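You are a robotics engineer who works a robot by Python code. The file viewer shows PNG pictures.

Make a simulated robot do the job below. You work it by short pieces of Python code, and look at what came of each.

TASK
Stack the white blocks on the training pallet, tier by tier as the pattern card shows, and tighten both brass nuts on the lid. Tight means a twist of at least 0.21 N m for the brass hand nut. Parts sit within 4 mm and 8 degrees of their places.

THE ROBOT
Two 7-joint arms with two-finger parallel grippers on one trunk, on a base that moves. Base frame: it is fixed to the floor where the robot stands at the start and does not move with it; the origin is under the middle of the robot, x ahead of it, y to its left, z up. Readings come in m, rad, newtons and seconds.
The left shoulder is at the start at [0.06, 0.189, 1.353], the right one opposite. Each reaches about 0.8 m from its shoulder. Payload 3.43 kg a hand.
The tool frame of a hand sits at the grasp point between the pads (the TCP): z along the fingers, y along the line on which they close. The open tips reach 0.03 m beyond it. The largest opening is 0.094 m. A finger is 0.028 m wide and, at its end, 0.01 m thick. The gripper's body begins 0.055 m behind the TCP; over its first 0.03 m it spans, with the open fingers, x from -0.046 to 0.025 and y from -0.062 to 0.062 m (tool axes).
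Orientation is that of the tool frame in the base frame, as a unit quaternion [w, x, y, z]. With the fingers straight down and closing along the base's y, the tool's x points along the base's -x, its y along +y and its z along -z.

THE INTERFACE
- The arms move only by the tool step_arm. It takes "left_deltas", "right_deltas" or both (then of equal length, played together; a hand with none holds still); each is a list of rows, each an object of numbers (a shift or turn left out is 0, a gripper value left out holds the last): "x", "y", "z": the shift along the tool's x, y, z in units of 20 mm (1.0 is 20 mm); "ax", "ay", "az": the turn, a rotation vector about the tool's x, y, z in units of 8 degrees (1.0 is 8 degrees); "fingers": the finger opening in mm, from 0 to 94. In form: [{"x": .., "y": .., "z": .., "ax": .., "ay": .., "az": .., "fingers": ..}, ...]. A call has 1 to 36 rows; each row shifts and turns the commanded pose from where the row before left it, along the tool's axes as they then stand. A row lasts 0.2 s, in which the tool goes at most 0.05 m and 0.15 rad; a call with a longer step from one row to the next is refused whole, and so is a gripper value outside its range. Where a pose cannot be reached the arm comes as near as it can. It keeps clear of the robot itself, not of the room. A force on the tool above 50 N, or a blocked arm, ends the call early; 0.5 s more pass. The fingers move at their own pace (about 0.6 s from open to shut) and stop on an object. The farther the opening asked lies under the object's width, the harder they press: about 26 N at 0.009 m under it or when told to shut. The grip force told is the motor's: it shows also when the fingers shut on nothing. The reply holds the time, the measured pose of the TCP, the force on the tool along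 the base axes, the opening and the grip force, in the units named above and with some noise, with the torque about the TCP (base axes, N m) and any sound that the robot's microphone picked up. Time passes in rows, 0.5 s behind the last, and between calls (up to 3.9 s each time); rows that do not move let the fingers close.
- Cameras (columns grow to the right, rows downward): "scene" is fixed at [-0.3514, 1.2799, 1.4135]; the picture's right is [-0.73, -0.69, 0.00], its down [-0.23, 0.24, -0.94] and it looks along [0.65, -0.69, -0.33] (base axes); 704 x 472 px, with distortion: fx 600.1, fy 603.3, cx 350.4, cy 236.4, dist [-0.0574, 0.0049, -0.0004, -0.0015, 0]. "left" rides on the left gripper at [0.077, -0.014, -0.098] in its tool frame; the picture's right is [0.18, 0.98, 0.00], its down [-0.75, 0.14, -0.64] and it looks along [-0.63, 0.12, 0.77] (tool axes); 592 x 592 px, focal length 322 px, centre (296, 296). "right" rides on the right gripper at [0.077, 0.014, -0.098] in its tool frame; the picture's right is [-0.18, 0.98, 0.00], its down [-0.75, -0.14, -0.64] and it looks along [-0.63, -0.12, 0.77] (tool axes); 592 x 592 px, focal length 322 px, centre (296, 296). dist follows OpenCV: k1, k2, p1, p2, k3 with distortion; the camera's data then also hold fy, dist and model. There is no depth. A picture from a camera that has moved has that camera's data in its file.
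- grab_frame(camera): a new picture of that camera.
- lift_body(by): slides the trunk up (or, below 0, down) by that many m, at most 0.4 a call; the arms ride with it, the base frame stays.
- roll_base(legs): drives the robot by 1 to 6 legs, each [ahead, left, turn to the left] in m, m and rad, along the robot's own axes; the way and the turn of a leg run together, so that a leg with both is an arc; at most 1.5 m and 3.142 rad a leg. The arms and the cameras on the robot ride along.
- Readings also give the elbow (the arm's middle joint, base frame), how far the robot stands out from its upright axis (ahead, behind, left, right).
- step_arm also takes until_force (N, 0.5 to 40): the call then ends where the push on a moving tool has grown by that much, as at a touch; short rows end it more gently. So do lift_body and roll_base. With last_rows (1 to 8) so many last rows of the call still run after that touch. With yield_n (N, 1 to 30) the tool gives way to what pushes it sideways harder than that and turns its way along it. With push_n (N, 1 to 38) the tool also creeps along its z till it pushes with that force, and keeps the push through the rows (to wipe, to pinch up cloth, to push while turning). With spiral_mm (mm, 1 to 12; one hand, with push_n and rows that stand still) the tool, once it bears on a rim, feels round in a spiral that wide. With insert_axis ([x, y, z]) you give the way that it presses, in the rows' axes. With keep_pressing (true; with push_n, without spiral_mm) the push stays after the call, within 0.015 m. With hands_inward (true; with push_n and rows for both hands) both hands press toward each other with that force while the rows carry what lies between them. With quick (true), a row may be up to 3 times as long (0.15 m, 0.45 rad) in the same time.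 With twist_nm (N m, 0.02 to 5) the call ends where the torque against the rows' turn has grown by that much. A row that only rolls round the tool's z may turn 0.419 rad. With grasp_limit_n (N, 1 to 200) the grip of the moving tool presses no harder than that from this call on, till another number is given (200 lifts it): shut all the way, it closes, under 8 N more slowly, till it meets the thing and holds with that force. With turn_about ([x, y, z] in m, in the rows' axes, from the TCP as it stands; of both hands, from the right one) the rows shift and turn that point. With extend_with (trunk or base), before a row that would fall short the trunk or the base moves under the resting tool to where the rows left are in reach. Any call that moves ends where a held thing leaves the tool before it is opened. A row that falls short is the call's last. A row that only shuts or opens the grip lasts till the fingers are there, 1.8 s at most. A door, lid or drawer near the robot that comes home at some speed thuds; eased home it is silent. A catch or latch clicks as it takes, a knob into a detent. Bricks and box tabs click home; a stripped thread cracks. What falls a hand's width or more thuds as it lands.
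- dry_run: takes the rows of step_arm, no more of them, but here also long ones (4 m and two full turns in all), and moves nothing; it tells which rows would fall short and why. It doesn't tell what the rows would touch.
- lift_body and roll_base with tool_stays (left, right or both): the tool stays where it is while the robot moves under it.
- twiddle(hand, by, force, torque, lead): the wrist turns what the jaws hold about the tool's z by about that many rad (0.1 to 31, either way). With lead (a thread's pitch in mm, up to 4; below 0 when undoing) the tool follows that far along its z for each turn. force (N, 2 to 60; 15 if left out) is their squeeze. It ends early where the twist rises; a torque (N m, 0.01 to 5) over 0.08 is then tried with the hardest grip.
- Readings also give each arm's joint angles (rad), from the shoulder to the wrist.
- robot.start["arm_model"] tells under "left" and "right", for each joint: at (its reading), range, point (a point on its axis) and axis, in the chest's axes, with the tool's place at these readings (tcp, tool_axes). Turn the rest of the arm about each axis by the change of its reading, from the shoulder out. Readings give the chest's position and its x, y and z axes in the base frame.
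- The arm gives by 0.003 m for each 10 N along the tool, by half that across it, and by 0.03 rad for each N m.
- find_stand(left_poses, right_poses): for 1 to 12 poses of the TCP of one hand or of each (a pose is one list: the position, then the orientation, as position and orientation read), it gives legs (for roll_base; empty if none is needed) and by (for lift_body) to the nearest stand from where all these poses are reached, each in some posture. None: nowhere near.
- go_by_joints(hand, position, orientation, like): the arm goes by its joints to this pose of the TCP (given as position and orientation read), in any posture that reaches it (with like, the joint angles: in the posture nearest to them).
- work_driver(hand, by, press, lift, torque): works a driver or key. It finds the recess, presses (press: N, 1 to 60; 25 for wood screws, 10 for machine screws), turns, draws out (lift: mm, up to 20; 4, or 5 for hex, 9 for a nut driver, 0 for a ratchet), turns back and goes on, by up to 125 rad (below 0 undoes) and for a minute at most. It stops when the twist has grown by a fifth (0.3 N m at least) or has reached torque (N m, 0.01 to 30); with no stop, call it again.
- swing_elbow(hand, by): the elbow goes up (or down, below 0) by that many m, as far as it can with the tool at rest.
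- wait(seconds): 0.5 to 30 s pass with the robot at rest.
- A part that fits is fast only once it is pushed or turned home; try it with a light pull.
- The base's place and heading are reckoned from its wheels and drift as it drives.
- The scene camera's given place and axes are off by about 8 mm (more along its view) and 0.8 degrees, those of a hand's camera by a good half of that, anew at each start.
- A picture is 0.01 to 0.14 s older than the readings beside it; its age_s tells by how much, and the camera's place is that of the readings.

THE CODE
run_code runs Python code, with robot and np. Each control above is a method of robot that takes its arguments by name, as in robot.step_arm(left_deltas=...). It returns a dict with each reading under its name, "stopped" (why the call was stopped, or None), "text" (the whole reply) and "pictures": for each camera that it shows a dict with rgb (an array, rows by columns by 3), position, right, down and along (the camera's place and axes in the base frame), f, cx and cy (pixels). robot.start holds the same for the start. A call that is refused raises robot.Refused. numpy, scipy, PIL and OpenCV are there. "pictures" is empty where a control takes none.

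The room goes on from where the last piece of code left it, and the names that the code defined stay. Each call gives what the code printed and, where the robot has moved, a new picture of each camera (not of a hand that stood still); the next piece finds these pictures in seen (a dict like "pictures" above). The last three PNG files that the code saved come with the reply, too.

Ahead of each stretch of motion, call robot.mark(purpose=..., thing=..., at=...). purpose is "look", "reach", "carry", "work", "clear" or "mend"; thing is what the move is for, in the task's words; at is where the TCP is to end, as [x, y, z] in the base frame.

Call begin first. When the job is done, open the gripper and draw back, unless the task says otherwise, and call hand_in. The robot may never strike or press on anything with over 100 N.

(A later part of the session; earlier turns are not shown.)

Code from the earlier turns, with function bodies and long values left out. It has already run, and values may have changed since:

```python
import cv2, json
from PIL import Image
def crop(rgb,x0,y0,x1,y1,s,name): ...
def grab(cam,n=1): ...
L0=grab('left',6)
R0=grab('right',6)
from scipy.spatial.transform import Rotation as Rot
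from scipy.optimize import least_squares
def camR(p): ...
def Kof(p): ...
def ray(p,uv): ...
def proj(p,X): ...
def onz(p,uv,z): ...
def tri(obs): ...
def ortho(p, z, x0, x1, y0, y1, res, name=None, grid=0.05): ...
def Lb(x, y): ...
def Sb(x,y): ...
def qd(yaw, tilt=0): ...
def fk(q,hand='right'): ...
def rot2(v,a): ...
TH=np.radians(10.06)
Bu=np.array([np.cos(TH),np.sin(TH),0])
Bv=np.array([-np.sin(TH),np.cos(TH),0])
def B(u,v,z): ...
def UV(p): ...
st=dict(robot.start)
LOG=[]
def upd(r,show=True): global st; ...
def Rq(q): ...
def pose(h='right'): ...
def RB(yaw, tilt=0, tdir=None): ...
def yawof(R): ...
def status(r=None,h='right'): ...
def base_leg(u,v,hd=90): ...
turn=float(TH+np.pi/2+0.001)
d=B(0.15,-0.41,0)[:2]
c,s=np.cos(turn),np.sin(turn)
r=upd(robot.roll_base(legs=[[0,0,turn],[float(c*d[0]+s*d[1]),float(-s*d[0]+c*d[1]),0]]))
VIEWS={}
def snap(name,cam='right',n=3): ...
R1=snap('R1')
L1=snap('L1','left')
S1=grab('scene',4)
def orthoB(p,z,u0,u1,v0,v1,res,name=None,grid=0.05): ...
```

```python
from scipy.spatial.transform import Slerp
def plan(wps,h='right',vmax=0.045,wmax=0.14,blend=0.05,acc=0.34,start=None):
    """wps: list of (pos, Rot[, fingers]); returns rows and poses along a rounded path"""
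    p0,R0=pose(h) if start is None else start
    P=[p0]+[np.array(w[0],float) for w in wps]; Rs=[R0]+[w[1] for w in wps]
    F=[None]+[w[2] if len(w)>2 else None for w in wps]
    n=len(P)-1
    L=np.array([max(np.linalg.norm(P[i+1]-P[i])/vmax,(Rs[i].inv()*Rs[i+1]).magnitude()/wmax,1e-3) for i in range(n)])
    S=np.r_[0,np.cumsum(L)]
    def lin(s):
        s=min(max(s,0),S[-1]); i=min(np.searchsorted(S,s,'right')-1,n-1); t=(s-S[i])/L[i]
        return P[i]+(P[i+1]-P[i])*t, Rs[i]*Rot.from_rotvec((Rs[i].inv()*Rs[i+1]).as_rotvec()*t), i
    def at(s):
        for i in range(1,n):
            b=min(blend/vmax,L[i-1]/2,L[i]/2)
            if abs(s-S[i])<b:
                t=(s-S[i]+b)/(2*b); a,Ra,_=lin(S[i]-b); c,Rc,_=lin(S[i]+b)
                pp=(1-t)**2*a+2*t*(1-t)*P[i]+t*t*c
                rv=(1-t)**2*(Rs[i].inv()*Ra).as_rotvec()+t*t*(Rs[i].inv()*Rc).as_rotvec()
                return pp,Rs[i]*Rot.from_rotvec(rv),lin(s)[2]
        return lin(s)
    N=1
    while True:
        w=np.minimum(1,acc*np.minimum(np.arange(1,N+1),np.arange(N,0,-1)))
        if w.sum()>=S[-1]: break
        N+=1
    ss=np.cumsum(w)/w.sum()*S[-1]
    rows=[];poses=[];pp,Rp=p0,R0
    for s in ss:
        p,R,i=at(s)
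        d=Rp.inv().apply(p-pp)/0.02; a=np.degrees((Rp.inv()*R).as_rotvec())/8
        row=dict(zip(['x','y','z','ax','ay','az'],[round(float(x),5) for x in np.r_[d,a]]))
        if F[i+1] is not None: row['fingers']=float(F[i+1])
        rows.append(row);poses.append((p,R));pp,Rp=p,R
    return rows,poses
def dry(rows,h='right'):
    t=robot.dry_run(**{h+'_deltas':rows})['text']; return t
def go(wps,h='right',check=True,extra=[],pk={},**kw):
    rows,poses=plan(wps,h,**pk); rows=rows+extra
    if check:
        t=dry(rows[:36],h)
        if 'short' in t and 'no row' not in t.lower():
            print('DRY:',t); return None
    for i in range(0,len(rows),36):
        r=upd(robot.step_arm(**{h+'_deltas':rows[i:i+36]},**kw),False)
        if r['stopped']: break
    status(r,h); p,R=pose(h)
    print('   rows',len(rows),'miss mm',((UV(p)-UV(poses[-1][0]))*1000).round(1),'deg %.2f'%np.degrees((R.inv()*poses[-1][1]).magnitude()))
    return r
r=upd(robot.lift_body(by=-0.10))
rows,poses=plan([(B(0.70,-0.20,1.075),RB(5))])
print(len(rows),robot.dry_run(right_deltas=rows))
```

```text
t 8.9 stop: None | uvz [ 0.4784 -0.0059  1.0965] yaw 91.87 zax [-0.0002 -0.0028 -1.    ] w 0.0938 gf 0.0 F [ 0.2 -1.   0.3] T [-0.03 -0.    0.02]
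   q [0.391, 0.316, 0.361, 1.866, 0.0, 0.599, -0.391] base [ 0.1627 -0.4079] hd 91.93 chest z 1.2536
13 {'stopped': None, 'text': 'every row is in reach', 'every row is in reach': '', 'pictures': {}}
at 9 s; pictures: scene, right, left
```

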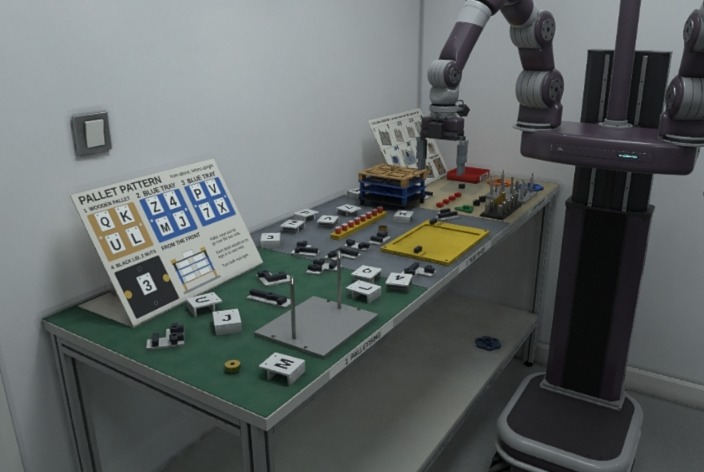

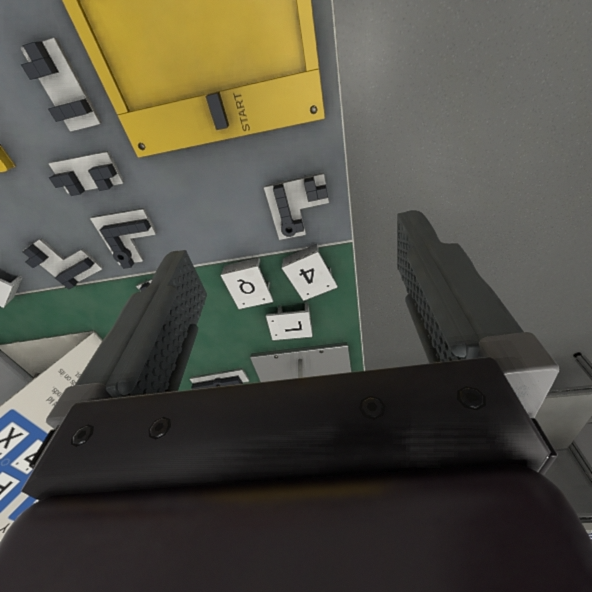

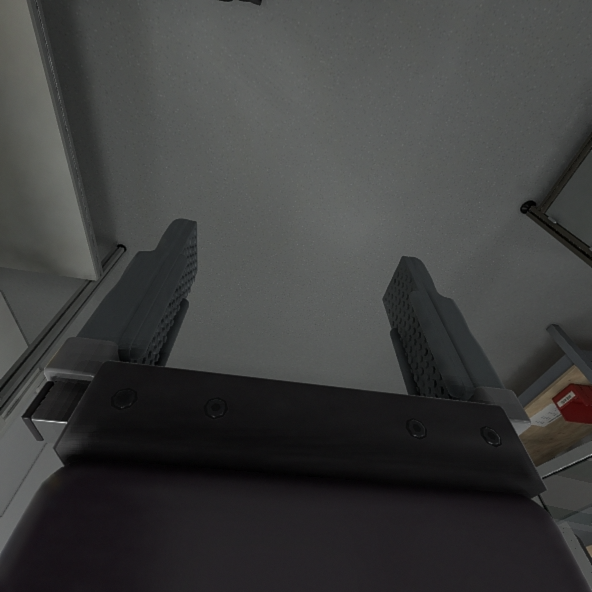

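```python
R2=snap('R2')
def go(wps,h='right',check=True,extra=[],pk={},**kw):
    rows,poses=plan(wps,h,**pk); rows=rows+extra
    if check:
        t=dry(rows[:36],h)
        if not t.startswith('every row is in reach'):
            print('DRY:',t); return None
    for i in range(0,len(rows),36):
        r=upd(robot.step_arm(**{h+'_deltas':rows[i:i+36]},**kw),False)
        if r['stopped']: break
    status(r,h); p,R=pose(h)
    print('   rows',len(rows),'miss mm',((UV(p)-UV(poses[-1][0]))*1000).round(1),'deg %.2f'%np.degrees((R.inv()*poses[-1][1]).magnitude()))
    return r
r=go([(B(0.73,-0.20,1.07),RB(5),40)])
R3=snap('R3')
print(list(r['pictures']))
orthoB(R3,0.852,0.6,1.1,-0.65,0.2,0.0005,'a.png',0.05);
```

```text
t 12.4 stop: None | uvz [ 0.7302 -0.1992  1.0726] yaw 4.89 zax [-0.0002 -0.004  -1.    ] w 0.0395 gf 0.0 F [-0.6  0.4  0.4] T [ 0.01 -0.    0.02]
   q [1.246, 0.483, 0.346, 1.681, -0.005, 0.632, 0.274] base [ 0.1627 -0.4079] hd 91.93 chest z 1.2538
    ["right joints allow a turn about the tool's z of: [2.618, -3.142]"]
   rows 13 miss mm [0.2 0.8 2.6] deg 0.26
[]
at 12 s; pictures: scene, right, a.png
```

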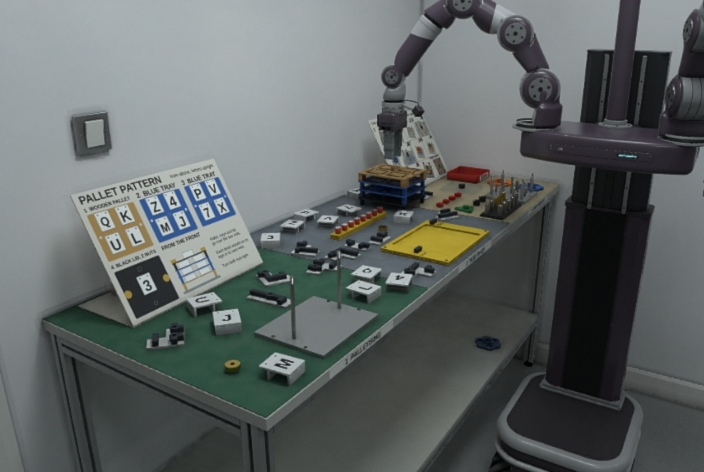

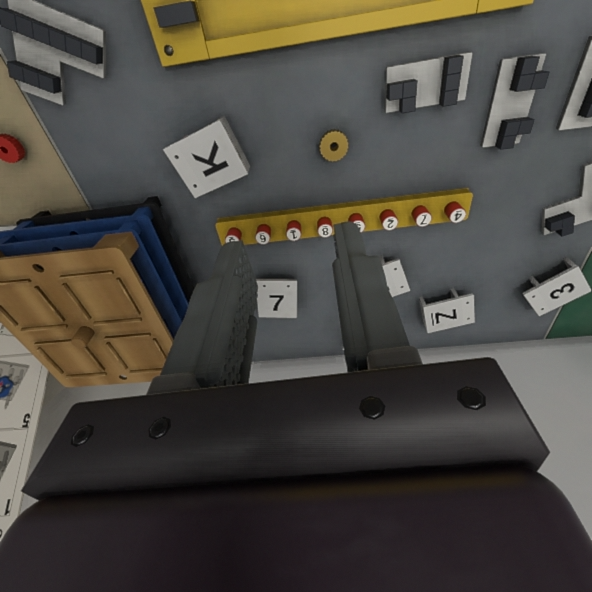

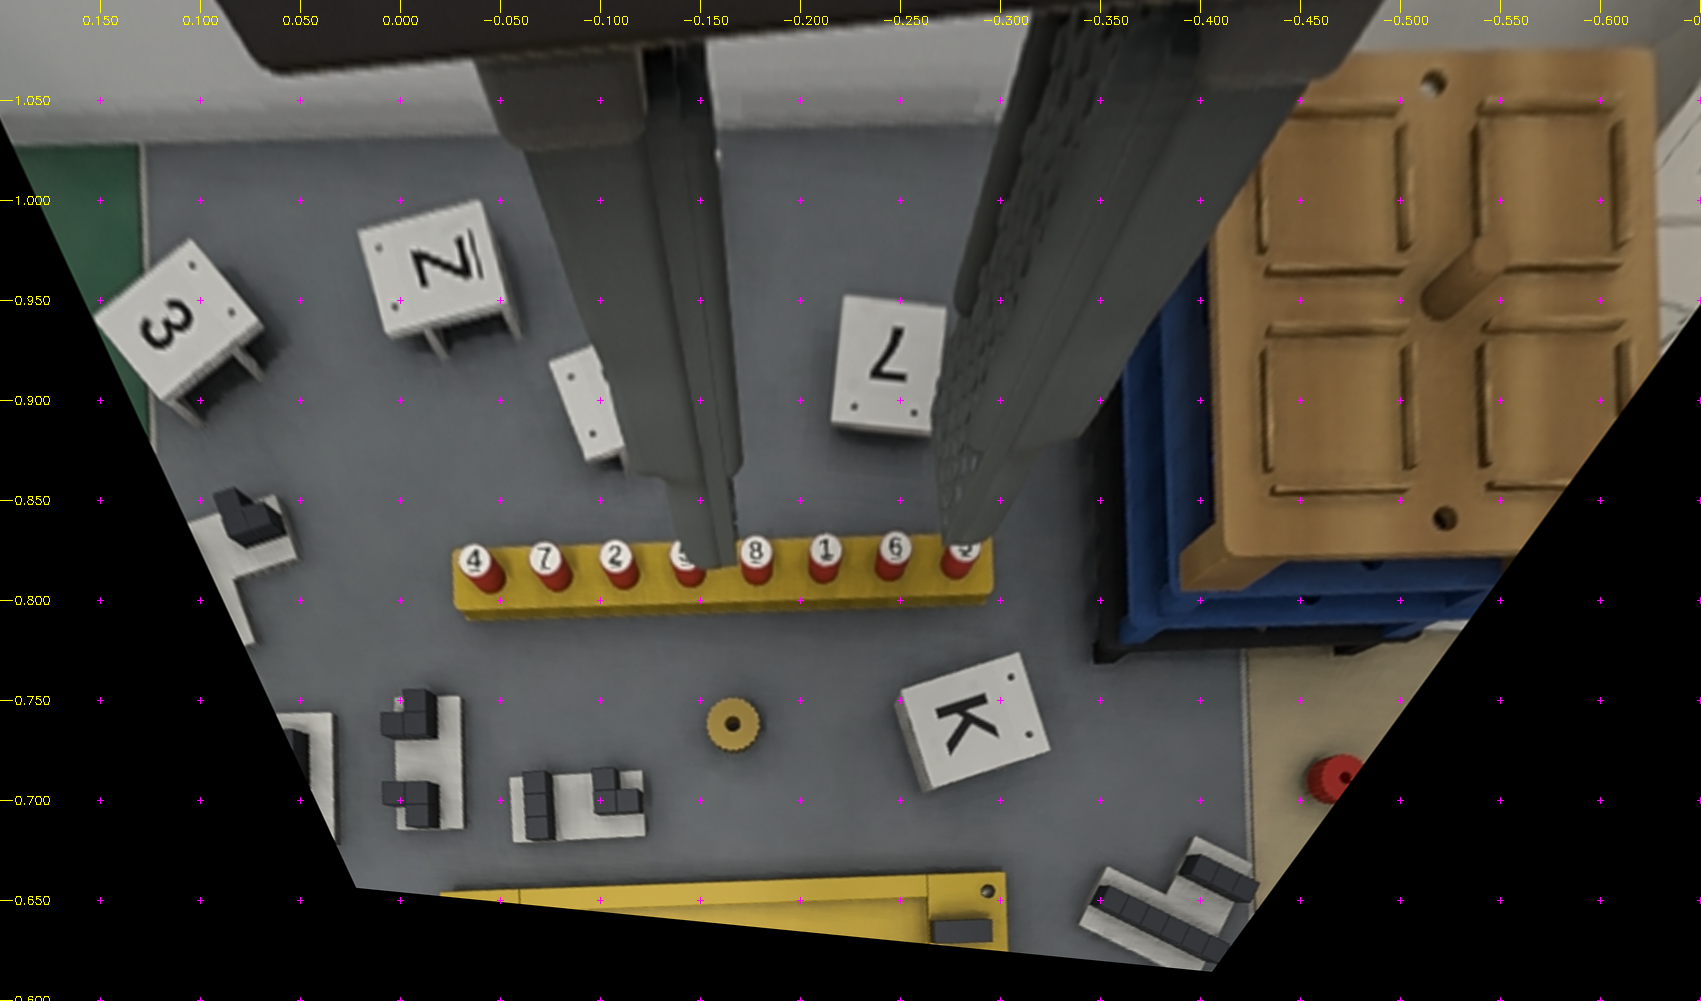

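```python
r=go([(B(0.858,-0.415,1.03),RB(-88))])
R4=snap('R4')
orthoB(R4,0.94,0.74,1.0,-0.56,-0.30,0.00025,'a.png',0.02);
```

```text
t 16.2 stop: None | uvz [ 0.8582 -0.414   1.0263] yaw -87.56 zax [-0.0053  0.006  -1.    ] w 0.0395 gf 0.2 F [-0.4  0.1  1. ] T [ 0.04 -0.01 -0.03]
   q [1.751, 0.927, 0.201, 1.168, 0.009, 0.852, 1.375] base [ 0.1627 -0.4079] hd 91.93 chest z 1.255
    ["right joints allow a turn about the tool's z of: [1.571, -4.363]"]
   rows 14 miss mm [ 0.2  1.  -3.7] deg 0.64
at 16 s; pictures: scene, right, a.png
```

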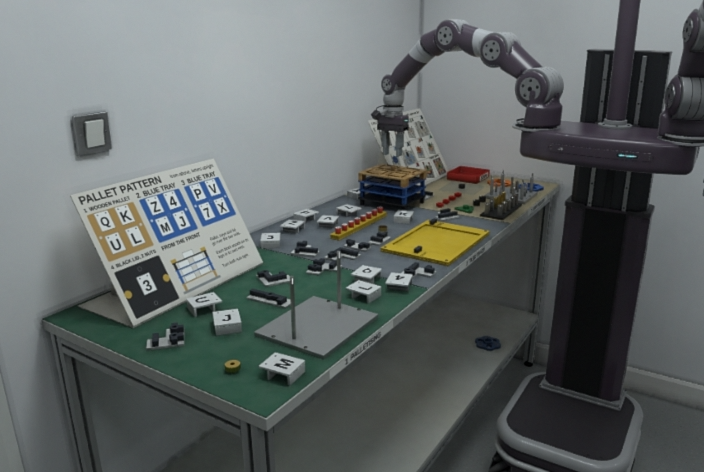

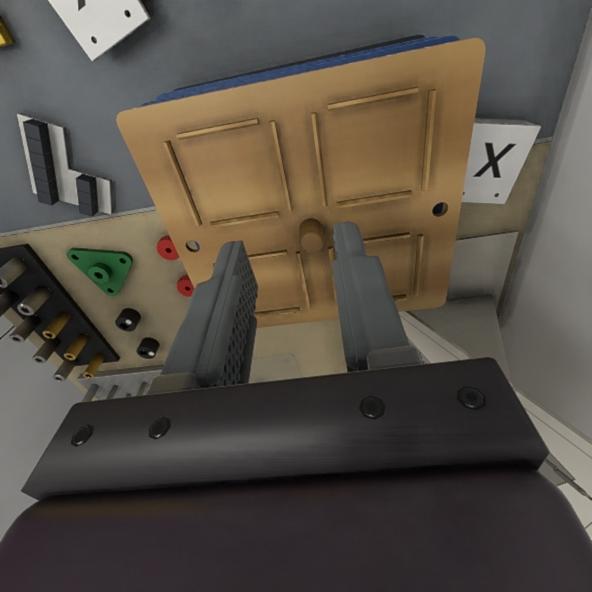

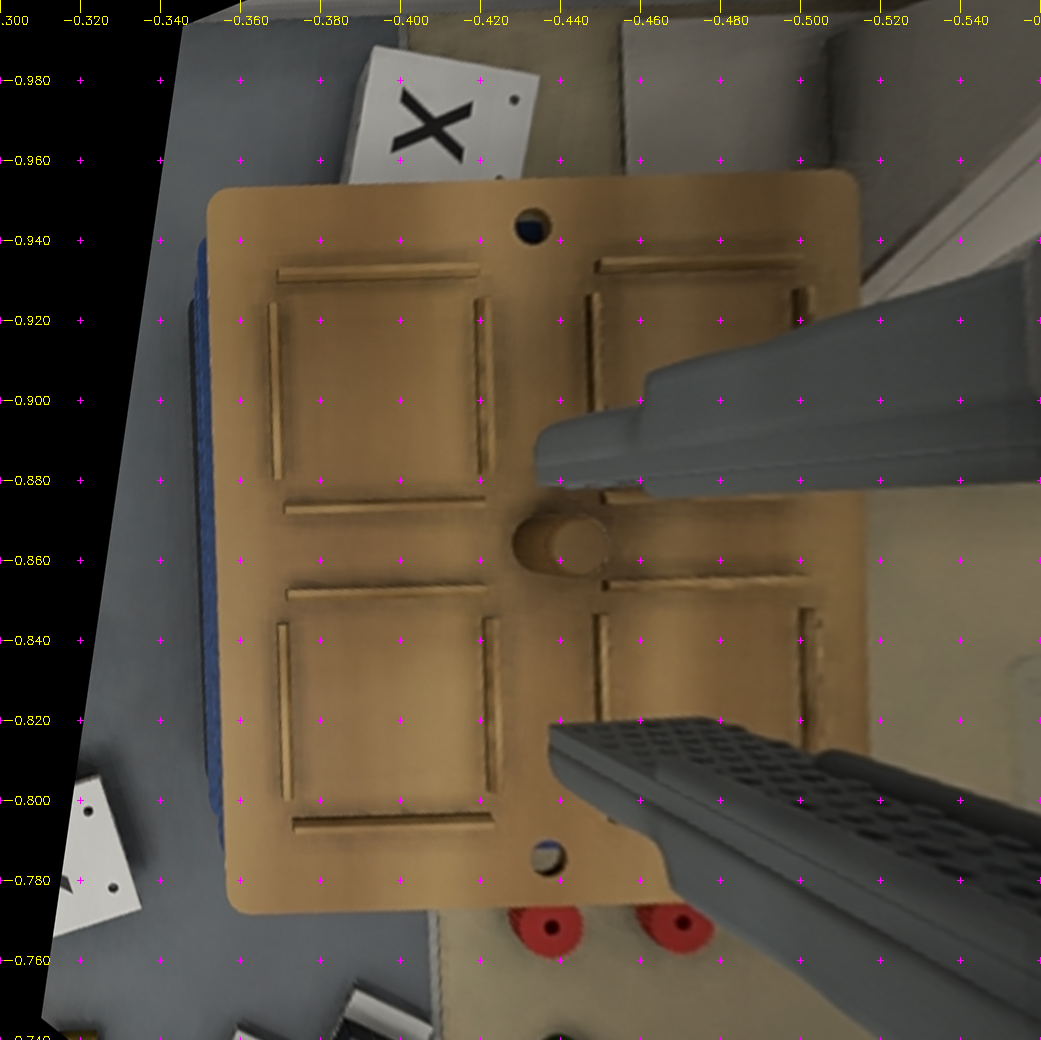

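```python
for k,p in VIEWS.items():
    h=p['cam']; s=p['st']; R=Rq(s[h+'_orientation']); t=np.array(s[h+'_position'])
    Rc=R.inv()*Rot.from_matrix(camR(p).T)
    pf,Rf,_=fk(s[h+'_joint angles'],h); C=np.array(s['chest axes']).T
    print(k,R.inv().apply(p['position']-t),Rc.as_rotvec(degrees=True), 'fk',(np.array(s['chest position'])+C@pf-t)*1000)
crop(R4['rgb'],180,180,420,400,5,'a.png')
crop(R2['rgb'],120,190,480,400,4,'b.png')
```

```text
R0 [ 0.0782  0.0145 -0.0969] [-29.1429 -34.9799  95.9939] fk [-1.8493  1.5486 -0.4998]
L0 [ 0.0745 -0.0126 -0.0964] [-33.3259 -27.5229  75.9471] fk [-0.0116  1.3385 -0.1358]
R1 [ 0.0773  0.0149 -0.0994] [-28.9955 -34.7803  96.1082] fk [ 0.9478 -2.4318  1.3383]
L1 [ 0.076  -0.0159 -0.0974] [-33.1938 -27.6831  75.8227] fk [ 0.648  -1.223   0.3242]
R2 [ 0.0769  0.0149 -0.0967] [-28.907  -34.931   95.9792] fk [-0.6193 -1.1861  1.5898]
R3 [ 0.0784  0.0136 -0.0967] [-29.0262 -34.7091  95.9853] fk [ 0.6427 -1.7154  0.6865]
R4 [ 0.0759  0.0144 -0.0981] [-28.9463 -34.7607  96.0314] fk [-0.3169 -1.303   1.6913]
at 16 s; pictures: a.png, b.png
```

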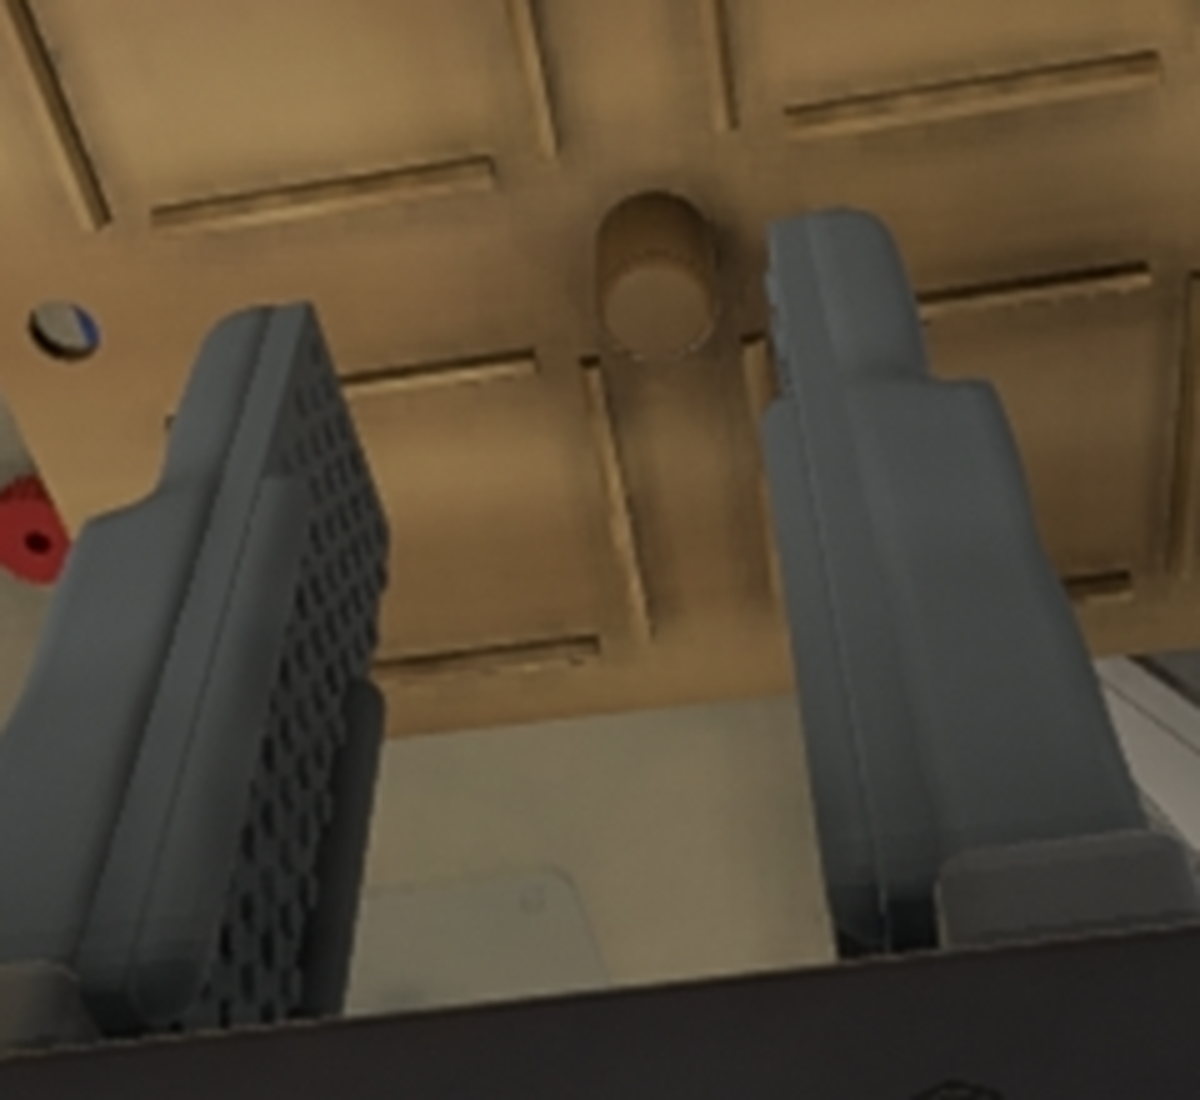

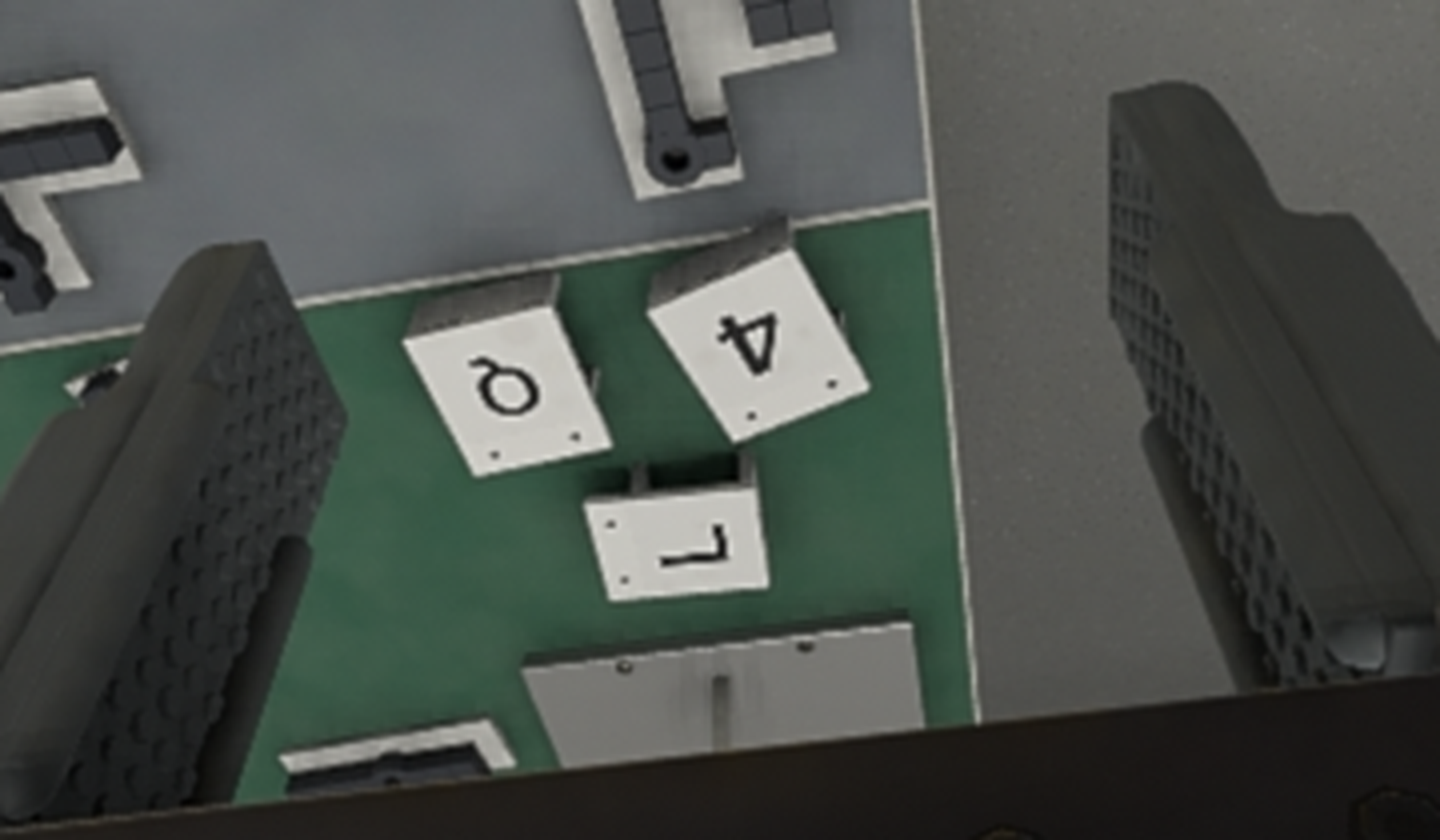

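```python
def mount_stats():
    ts=[];rs=[]
    for k,p in VIEWS.items():
        if p['cam']!='right': continue
        s=p['st']; R=Rq(s['right_orientation']); t=np.array(s['right_position'])
        ts.append(R.inv().apply(p['position']-t)); rs.append((R.inv()*Rot.from_matrix(camR(p).T)).as_quat())
    return np.mean(ts,0),Rot.from_quat(rs).mean(),np.std(ts,0)
MT,MR,_=mount_stats()
def tcp_of(p):
    Rc=Rot.from_matrix(camR(p).T); R=Rc*MR.inv(); return p['position']-R.apply(MT),R
for k in ['R2','R3','R4']:
    t,R=tcp_of(VIEWS[k]); print(k,UV(t),yawof(R),UV(R.as_matrix()[:,2]))
HE=np.zeros(6)   # correction in the camera frame
def fix(p,he=None,stop=(0,0,0),dv=None):
    he=HE if he is None else he
    if dv is not None: he=he+dv
    Rc=camR(p).T; pos=p['position']+Rc@he[:3]; Rc=Rc@Rot.from_rotvec(he[3:]).as_matrix()
    Z=Rot.from_euler('z',stop[2]).as_matrix(); pos=Z@pos+np.array([stop[0],stop[1],0]); Rc=Z@Rc
    q=dict(p); q.update(position=pos,right=Rc[:,0],down=Rc[:,1],along=Rc[:,2]); return q
def gray(p):
    if 'g' not in p: p['g']=cv2.cvtColor(p['rgb'],cv2.COLOR_RGB2GRAY).astype(np.float32)
    return p['g']
def patch(p,X,r,res):
    n=int(r/res); a=np.arange(-n,n+1)*res; V,U=np.meshgrid(-a,-a)
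    W=X+U.ravel()[:,None]*Bu+V.ravel()[:,None]*Bv
    uv=proj(p,W).astype(np.float32)
    ok=(uv.min()>1) and (uv.max()<590)
    return cv2.remap(gray(p),uv[:,0].reshape(U.shape),uv[:,1].reshape(U.shape),cv2.INTER_CUBIC),ok
def match(pa,pb,X,r,search=0.012,res=0.00025):
    A,ok=patch(pa,X,r,res); Bm,_=patch(pb,X,r+search,res)
    A=cv2.GaussianBlur(A,(0,0),2);Bm=cv2.GaussianBlur(Bm,(0,0),2)
    m=cv2.matchTemplate(Bm,A,cv2.TM_CCOEFF_NORMED); _,mx,_,(j,i)=cv2.minMaxLoc(m)
    if not(0<i<m.shape[0]-1 and 0<j<m.shape[1]-1): return None,0
    di=0.5*(m[i-1,j]-m[i+1,j])/(m[i-1,j]-2*mx+m[i+1,j]); dj=0.5*(m[i,j-1]-m[i,j+1])/(m[i,j-1]-2*mx+m[i,j+1])
    c=(m.shape[0]-1)/2
    return X-(i+di-c)*res*Bu-(j+dj-c)*res*Bv,mx
for p in VIEWS.values(): gray(p)
# landmarks: reference view, pixel, height, patch radius, other views
LM={'Kh1':('R3',(177,157),.852,.005,['R4']),'Kh2':('R3',(195,186),.852,.005,['R4']),
'Kc':('R3',(197,195),.852,.005,['R4']),
'3':('R3',(560,292),.852,.02,['R1']),'p4':('R3',(459,214),.86,.007,['R1']),'p7':('R3',(423,218),.86,.007,['R1']),
'Q':('R1',(253,249),.852,.02,['R2']),'4':('R1',(306,239),.852,.02,['R2']),'L':('R1',(291,285),.852,.02,['R2']),
'ys1':('R1',(170,123),.84,.006,['R2']),'ys2':('R1',(310,92),.84,.006,['R2']),'START':('R1',(253,95),.84,.012,['R2']),
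'red':('R4',(187,288),.84,.006,[]),
'h1':('R4',(193,246),.94,.008,['R3']),'h2':('R4',(440,209),.94,.008,['R3']),
'r1':('R4',(172,138),.941,.008,['R3']),'r2':('R4',(266,120),.941,.008,['R3']),'r3':('R4',(321,108),.941,.008,['R3']),'r4':('R4',(426,88),.941,.008,['R3']),'r5':('R4',(205,226),.941,.008,['R3']),'r6':('R4',(420,193),.941,.008,['R3']),
'pz1':('R3',(387,67),.834,.005,['R1','R2']),'pz2':('R3',(471,53),.834,.005,['R1','R2']),'pz3':('R3',(483,147),.834,.005,['R1','R2']),'pz4':('R3',(559,129),.834,.005,['R1','R2']),'pz5':('R3',(546,54),.834,.005,['R1','R2']),'pz6':('R3',(388,112),.834,.005,['R1','R2']),
'pzh':('R1',(150,222),.846,.007,['R2']),'pzh2':('R1',(291,196),.846,.007,['R2'])}
def collect(LM,stops=None,Z=None,search=0.012):
    obs=[];X0={}
    for k,(ref,uv,z,r,oth) in LM.items():
        pa=fix(VIEWS[ref]); X=onz(pa,uv,z if Z is None or k not in Z else Z[k][2]); o=[]
        for v in oth:
            pb=fix(VIEWS[v]); Y,sc=match(pa,pb,X,r,search)
            if Y is not None and sc>0.75: o.append((k,v,proj(pb,Y)[0])); 
            if Z is None: print(k,v,'%.2f'%sc,None if Y is None else (UV(Y-X)*1000).round(1))
        if o: obs+= [(k,ref,np.array(uv,float))]+o; X0[k]=X
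    return obs,X0
obs,X0=collect(LM)
```

```text
R2 [ 0.4782 -0.0054  1.0956] 91.86305433925338 [ 0.002  -0.0029 -1.    ]
R3 [ 0.7291 -0.2     1.0717] 4.961379425910366 [-0.0012 -0.0028 -1.    ]
R4 [ 0.8582 -0.4153  1.0267] -87.55097519213862 [-0.0051  0.0074 -1.    ]
Kh1 R4 0.99 [ 1.4 -9.1  0. ]
Kh2 R4 1.00 [6.3 4.8 0. ]
Kc R4 1.00 [9.5 3.5 0. ]
3 R1 0.99 [-11.1   6.8   0. ]
p4 R1 0.95 [-8.2  9.8  0. ]
p7 R1 1.00 [11.5 -1.7  0. ]
Q R2 0.99 [ 1.  -4.4  0. ]
4 R2 0.99 [ 2.1 -4.5  0. ]
L R2 0.98 [ 1.7 -5.7  0. ]
ys1 R2 0.99 [ 0.4 -1.8  0. ]
ys2 R2 0.99 [ 2.7 -2.   0. ]
START R2 0.98 [ 1.8 -1.8  0. ]
h1 R3 0.72 [3.2 7.  0. ]
h2 R3 0.88 [3.5 5.5 0. ]
r1 R3 0.71 [0.9 7.8 0. ]
r2 R3 0.79 [-0.6  7.8  0. ]
r3 R3 0.74 [0.4 8.3 0. ]
r4 R3 0.45 [-11.7 -11.6   0. ]
r5 R3 0.74 [0.8 6.5 0. ]
r6 R3 0.66 [3.8 5.4 0. ]
pz1 R1 0.98 [-7.4  9.9  0. ]
pz1 R2 0.98 [-7.4  9.4  0. ]
pz2 R1 0.99 [-7.6 10.   0. ]
pz2 R2 0.99 [-7.6  8.5  0. ]
pz3 R1 0.98 [-7.7  9.4  0. ]
pz3 R2 0.99 [-8.7  7.7  0. ]
pz4 R1 0.99 [-7.8  8.8  0. ]
pz4 R2 0.99 [-8.7  6.4  0. ]
pz5 R1 0.97 [-7.4  9.7  0. ]
pz5 R2 0.98 [-7.5  7.2  0. ]
pz6 R1 0.98 [-7.4 10.5  0. ]
pz6 R2 1.00 [11.3 -9.2  0. ]
pzh R2 0.94 [-1.  -3.5  0. ]
pzh2 R2 0.91 [ 1.8 -4.3  0. ]
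at 16 s; pictures: none, as the robot has not moved
```

```python
def ba(obs,X0,he0=None,sv=(0.0004,0.001),stops=None,extra=None,verbose=True):
    names=list(X0); vs=sorted(set(o[1] for o in obs)); stops=stops or {}
    sn=sorted(set(stops.values()))
    x0=np.r_[HE if he0 is None else he0,np.zeros(6*len(vs)),np.zeros(3*len(sn)),np.concatenate([X0[k] for k in names])]
    idx={v:[i for i,o in enumerate(obs) if o[1]==v] for v in vs}
    li={k:i for i,k in enumerate(names)}
    UVo=np.array([o[2] for o in obs]); LI=np.array([li[o[0]] for o in obs])
    a=6+6*len(vs); b=a+3*len(sn)
    def res(x,full=True):
        he=x[:6];dv=x[6:a].reshape(-1,6);sp=x[a:b].reshape(-1,3);X=x[b:].reshape(-1,3);e=np.zeros((len(obs),2))
        for j,v in enumerate(vs):
            q=fix(VIEWS[v],he,sp[sn.index(stops[v])] if v in stops else (0,0,0),dv[j]); e[idx[v]]=proj(q,X[LI[idx[v]]])-UVo[idx[v]]
        if not full: return e
        pr=np.r_[he[:3]/0.005,he[3:]/0.008,(dv[:,:3]/sv[0]).ravel(),(dv[:,3:]/sv[1]).ravel()]
        en=np.linalg.norm(e,axis=1,keepdims=True)/0.3
        w=np.sqrt(np.log1p(en**2)/(en**2+1e-9)+1e-12)
        return np.r_[(e/0.3*w).ravel(),pr, extra(he,dict(zip(names,X))) if extra else []]
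    s=least_squares(res,x0,x_scale=1e-3,max_nfev=60)
    e=res(s.x,False); cov=np.linalg.pinv(s.jac.T@s.jac)
    if verbose:
        print('he mm',s.x[:3]*1000,'deg',np.degrees(s.x[3:6]),'sd',np.sqrt(np.diag(cov))[:3]*1000,np.degrees(np.sqrt(np.diag(cov))[3:6]),'med err',np.median(np.linalg.norm(e,axis=1)))
        print('bad',[(o[0],o[1],round(float(np.linalg.norm(x)),1)) for o,x in zip(obs,e) if np.linalg.norm(x)>0.8])
        print('dv',{v:np.r_[d[:3]*1000,np.degrees(d[3:])].round(2) for v,d in zip(vs,s.x[6:a].reshape(-1,6))})
    return s.x[:6],dict(zip(names,s.x[b:].reshape(-1,3))),dict(zip(sn,s.x[a:b].reshape(-1,3)))
bad={('Kh1','R4'),('p7','R1'),('pz6','R2')}
o2=[o for o in obs if (o[0],o[1]) not in bad]
X1={k:v for k,v in X0.items() if sum(o[0]==k for o in o2)>1}; o2=[o for o in o2 if o[0] in X1]
HE,Z,_=ba(o2,X1)
for it in range(2):
    obs,X0=collect(LM,Z=Z,search=0.005)
    HE,Z,_=ba(obs,X0)
for k in Z: print(k,UV(Z[k]))
print('cam in tool',MT+MR.apply(HE[:3]))
```

```text
he mm [ 5.1522 -2.4589 -2.0248] deg [-0.123  -0.8914  0.0966] sd [0.983  3.4694 3.9992] [0.2089 0.255  0.2533] med err 0.0671218543498857
bad [('Kh2', 'R4', 25.0), ('Kc', 'R4', 26.4)]
dv {'R1': array([-0.31, -0.21,  0.07,  0.03, -0.04, -0.01]), 'R2': array([ 0.4 ,  0.24, -0.1 , -0.03,  0.04,  0.  ]), 'R3': array([-0.09,  0.02,  0.05, -0.01, -0.01, -0.  ]), 'R4': array([ 0.04, -0.07, -0.04,  0.  , -0.  ,  0.01])}
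he mm [ 4.7862 -1.9317 -1.6134] deg [ 0.0251 -0.9221  0.1443] sd [0.9113 3.4127 3.9684] [0.1379 0.2508 0.246 ] med err 0.06466786157533923
bad [('pz6', 'R2', 1.1)]
dv {'R1': array([-0.32, -0.19,  0.15,  0.02, -0.03, -0.  ]), 'R2': array([ 0.43,  0.24, -0.17, -0.02,  0.04,  0.  ]), 'R3': array([-0.12,  0.01,  0.07, -0.01, -0.01, -0.01]), 'R4': array([ 0.04, -0.07, -0.06,  0.01, -0.  ,  0.02])}
he mm [ 4.7787 -1.8969 -1.5856] deg [ 0.0328 -0.9246  0.1469] sd [0.912  3.413  3.9686] [0.1385 0.2509 0.2462] med err 0.06499770925972934
bad [('pz6', 'R2', 1.1)]
dv {'R1': array([-0.32, -0.19,  0.15,  0.02, -0.03, -0.  ]), 'R2': array([ 0.43,  0.23, -0.17, -0.02,  0.04,  0.  ]), 'R3': array([-0.12,  0.01,  0.07, -0.01, -0.01, -0.02]), 'R4': array([ 0.05, -0.07, -0.06,  0.01, -0.  ,  0.02])}
Kc [ 0.7716 -0.31    0.8424]
3 [0.9483 0.1206 0.8406]
p4 [ 0.819  -0.0355  0.8482]
p7 [ 0.8199 -0.0727  0.8479]
Q [0.5815 0.1825 0.8346]
4 [0.4921 0.1791 0.8324]
L [0.5325 0.2675 0.8335]
ys1 [ 0.6436 -0.0165  0.8267]
ys2 [ 0.4579 -0.0194  0.8157]
START [ 0.5287 -0.0292  0.8249]
h2 [ 0.9455 -0.4316  0.9394]
r2 [ 0.8507 -0.3693  0.9344]
pz1 [ 0.6838 -0.1148  0.8209]
pz2 [ 0.6817 -0.0438  0.8207]
pz3 [ 0.761  -0.0144  0.8215]
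pz4 [0.7518 0.0543 0.8215]
pz5 [0.6893 0.0199 0.8211]
pz6 [ 0.7196 -0.1111  0.8207]
pzh [0.7315 0.1109 0.8305]
pzh2 [0.5049 0.1093 0.8193]
cam in tool [ 0.0789  0.0196 -0.0976]
at 16 s; pictures: none, as the robot has not moved
```

```python
def toolcam(he=None):
    he=HE if he is None else he
    Rc=(MR*Rot.from_rotvec(he[3:])).as_matrix()
    return dict(position=MT+MR.apply(he[:3]),right=Rc[:,0],down=Rc[:,1],along=Rc[:,2],f=321.6,cx=296.,cy=296.)
def cr(x,y,x0,y0,s): return ((x+.5)/s-.5+x0,(y+.5)/s-.5+y0)
FO=[(cr(262,241,120,190,4),1,-0.0469),(cr(1110,95,120,190,4),1,0.0469),(cr(310,303,180,180,5),1,-0.01975),(cr(773,224,180,180,5),1,0.01975),
(cr(348,417,120,190,4),-1,-0.0469),(cr(389,530,180,180,5),-1,-0.01975),(cr(1111,312,120,190,4),-1,0.0469)]
for he in [np.zeros(6),HE]:
    tc=toolcam(he); print(np.array([onz(tc,f[0],0.03) for f in FO]).T*1000)
def extra(he,X):
    tc=toolcam(he); P=np.array([onz(tc,f[0],0.03) for f in FO]); sg=np.array([f[1] for f in FO]); y=np.array([f[2] for f in FO])
    hx=np.mean(P[:,0]*sg); dl=np.mean((P[:,1]-y)*np.sign(y))
    r=[(P[:,0]-hx*sg)/0.0006,(P[:,1]-y-dl*np.sign(y))/0.0003,[dl/0.0005]]
    for g in [['Q','4','L','3','Kc','Kh1','Kh2'],['ys1','ys2','START'],['pz%d'%i for i in range(1,7)],['h1','h2'],['r%d'%i for i in range(1,7)]]:
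        z=np.array([X[k][2] for k in g if k in X])
        if len(z)>1: r.append((z-z.mean())/0.0005)
    return np.concatenate(r)
for k in LM:
    if k not in Z: Z[k]=np.array([0,0,{'K':0.842,'r':0.935,'h':0.935}[k[0]]])
Z['red'][2]=0.83; Z['h2'][2]=0.934
obs,X0=collect(LM,Z=Z,search=0.005)
HE,Z,_=ba(obs,X0,extra=extra)
for k in Z: print(k,UV(Z[k]),end='; ')
print('cam in tool',MT+MR.apply(HE[:3]))
tc=toolcam(); print(np.array([onz(tc,f[0],0.03) for f in FO]).T*1000)
```

```text
[[  9.1028   9.5727   9.2116   9.3497 -17.7476 -17.314  -19.0604]
 [-50.2198  45.7282 -23.1242  18.8302 -49.9082 -22.8511  46.271 ]
 [ 30.      30.      30.      30.      30.      30.      30.    ]]
[[ 11.5176  11.3367  11.4423  11.2961 -15.3923 -15.0829 -17.135 ]
 [-47.5045  48.599  -20.2119  21.8084 -47.4873 -20.2447  48.7705]
 [ 30.      30.      30.      30.      30.      30.      30.    ]]
he mm [ 3.2991 -3.498  -0.915 ] deg [ 0.0985 -0.7518  0.083 ] sd [0.3228 0.3653 0.8029] [0.1199 0.117  0.0904] med err 0.11989107001194624
bad [('h2', 'R3', 179.1), ('pz6', 'R2', 1.2)]
dv {'R1': array([-0.25, -0.38,  0.2 ,  0.04, -0.02, -0.01]), 'R2': array([ 0.47,  0.29, -0.4 , -0.03,  0.03,  0.02]), 'R3': array([ 0.28,  0.13,  0.23, -0.01,  0.01,  0.  ]), 'R4': array([-0.01,  0.07,  0.07, -0.  , -0.  ,  0.01])}
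Kh1 [ 0.7313 -0.3174  0.8416]; Kh2 [ 0.761  -0.3086  0.8416]; Kc [ 0.7707 -0.3094  0.8414]; 3 [0.9443 0.1189 0.8416]; p4 [ 0.8163 -0.0366  0.8493]; p7 [ 0.8173 -0.0735  0.849 ]; Q [0.5786 0.1753 0.8415]; 4 [0.4912 0.1702 0.8415]; L [0.5303 0.2571 0.8415]; ys1 [ 0.6417 -0.0184  0.8298]; ys2 [ 0.4585 -0.0234  0.8298]; START [ 0.5279 -0.0314  0.8298]; h2 [-92938.5521 124004.9049 242039.5443]; r2 [ 0.8496 -0.3684  0.9331]; pz1 [ 0.6823 -0.1156  0.8228]; pz2 [ 0.68   -0.0452  0.8226]; pz3 [ 0.7587 -0.0157  0.8229]; pz4 [0.7494 0.0525 0.8229]; pz5 [0.6875 0.018  0.8228]; pz6 [ 0.7177 -0.1118  0.8228]; pzh [0.7288 0.1082 0.8324]; pzh2 [0.5044 0.1055 0.8227]; cam in tool [ 0.0799  0.0183 -0.096 ]
[[ 13.4007  13.3966  13.376   13.3079 -13.1305 -12.7862 -14.7118]
 [-47.4981  47.3513 -20.5876  20.8848 -47.3957 -20.5403  47.5936]
 [ 30.      30.      30.      30.      30.      30.      30.    ]]
at 16 s; pictures: none, as the robot has not moved
```

```python
a=orthoB(fix(R4),0.933,0.76,0.97,-0.53,-0.33,0.00025,None,0.02)
b=orthoB(fix(R3),0.933,0.76,0.97,-0.53,-0.33,0.00025,None,0.02)
Image.fromarray(np.hstack([a,b])).save('a.png')
crop(R3['rgb'],0,220,200,400,6,'b.png')
```

```text
at 16 s; pictures: a.png, b.png
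```

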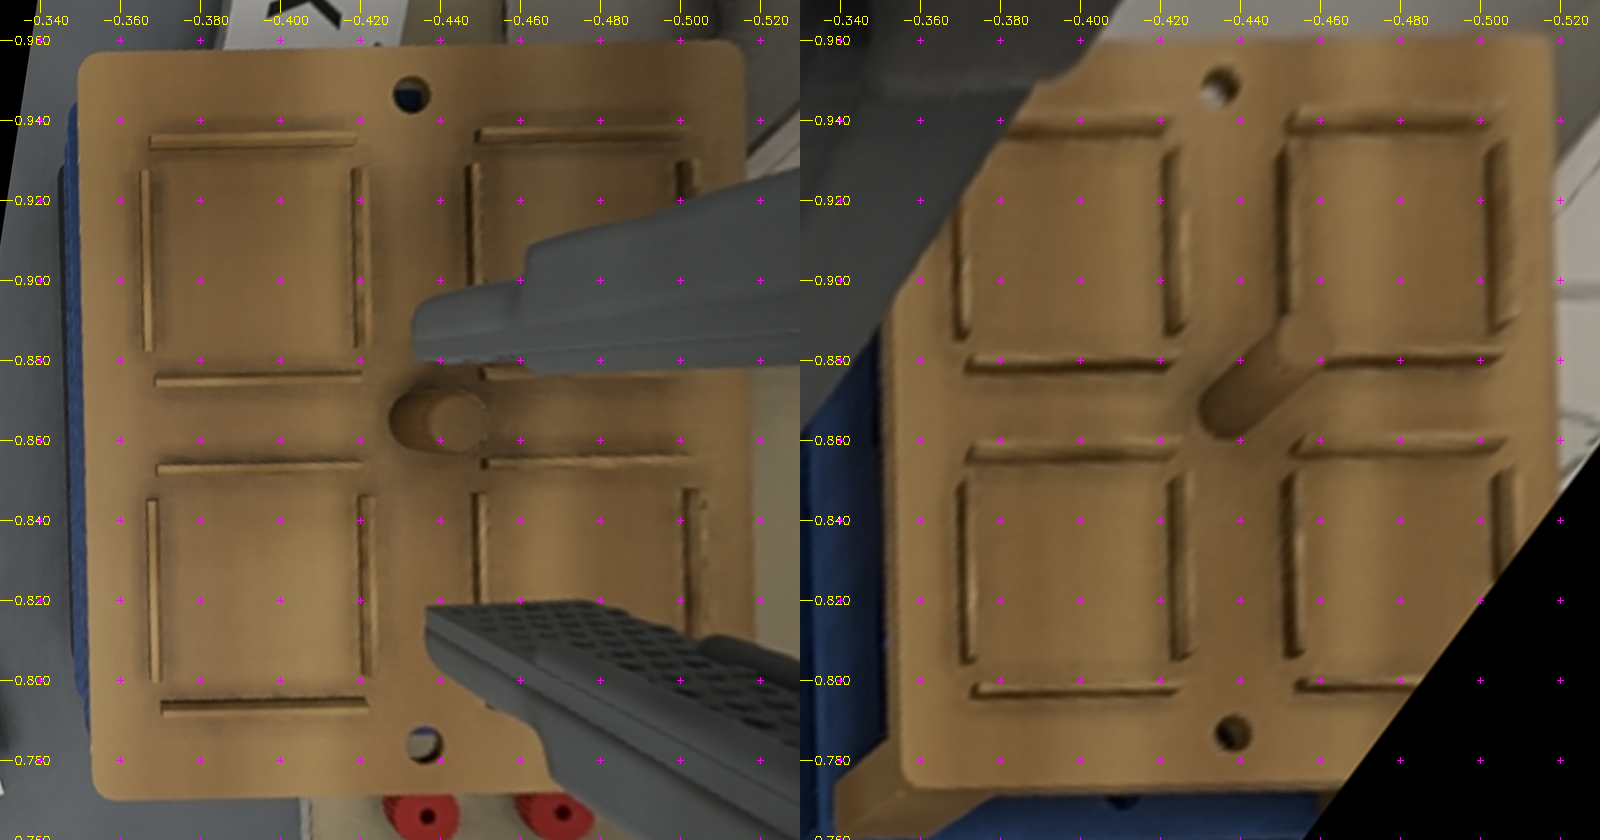

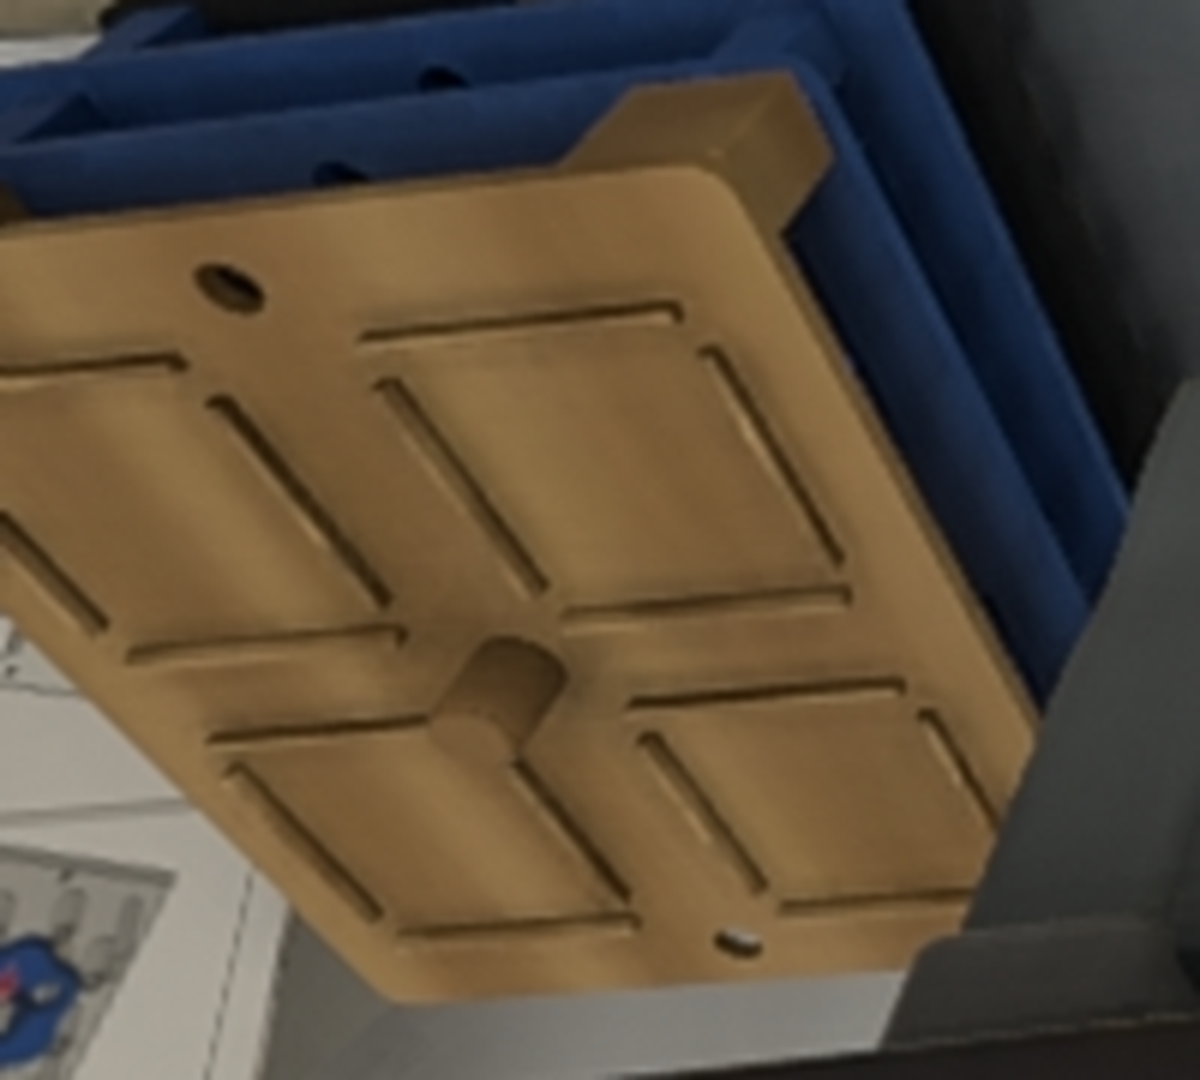

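```python
f4,f3=fix(R4),fix(R3)
Hs=[]
for a,b in [((0.9465,-0.4328),(0.9483,-0.4347)),((0.7838,-0.4361),(0.7866,-0.438))]:
    X,e=tri([(f4,proj(f4,B(*a,0.933))[0]),(f3,proj(f3,B(*b,0.933))[0])]); print(UV(X),e); Hs.append(X)
print(np.linalg.norm(Hs[0]-Hs[1]))
h=[UV(onz(f4,proj(f4,B(*a,0.933))[0],0.936)) for a in [(0.9465,-0.4328),(0.7838,-0.4361)]]
c=(h[0]+h[1])/2; ang=np.degrees(np.arctan2(*(h[0]-h[1])[[1,0]])); print(c,ang,np.linalg.norm(h[0]-h[1]))
CUR=[None]
def pose(h='right'):
    if h=='right':
        p=robot.grab_frame(camera='right')['pictures']['right']; return tcp_of(p)
    return np.array(st[h+'_position'],float),Rq(st[h+'_orientation'])
r=go([(B(c[0],c[1],1.0),RB(ang-90)),(B(c[0],c[1],0.973),RB(ang-90))],pk=dict(vmax=0.02,blend=0.012))
R5=snap('R5')
orthoB(fix(R5),0.936,0.76,0.97,-0.53,-0.33,0.00025,'a.png',0.02);
```

```text
[ 0.9455 -0.432   0.9352] [array([-0.3,  0.5]), array([0.3, 0. ])]
[ 0.785  -0.4348  0.9358] [array([-0.1,  0.3]), array([ 0.3, -0. ])]
0.16054364532823748
[ 0.8653 -0.4329  0.936 ] 1.1619554446619536 0.16016751942660654
t 17.6 stop: None | uvz [ 0.8628 -0.4336  0.9714] yaw -89.13 zax [ 0.0029 -0.0015 -1.    ] w 0.0395 gf 0.1 F [ 0.1 -0.   0.5] T [ 0.01 -0.01 -0.02]
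   q [1.782, 1.066, 0.209, 1.075, 0.0, 0.785, 1.377] base [ 0.1627 -0.4079] hd 91.93 chest z 1.255
    ["right joints allow a turn about the tool's z of: [1.571, -4.363]"]
   rows 5 miss mm [-2.5 -0.8 -1.6] deg 0.35
at 18 s; pictures: scene, right, a.png
```

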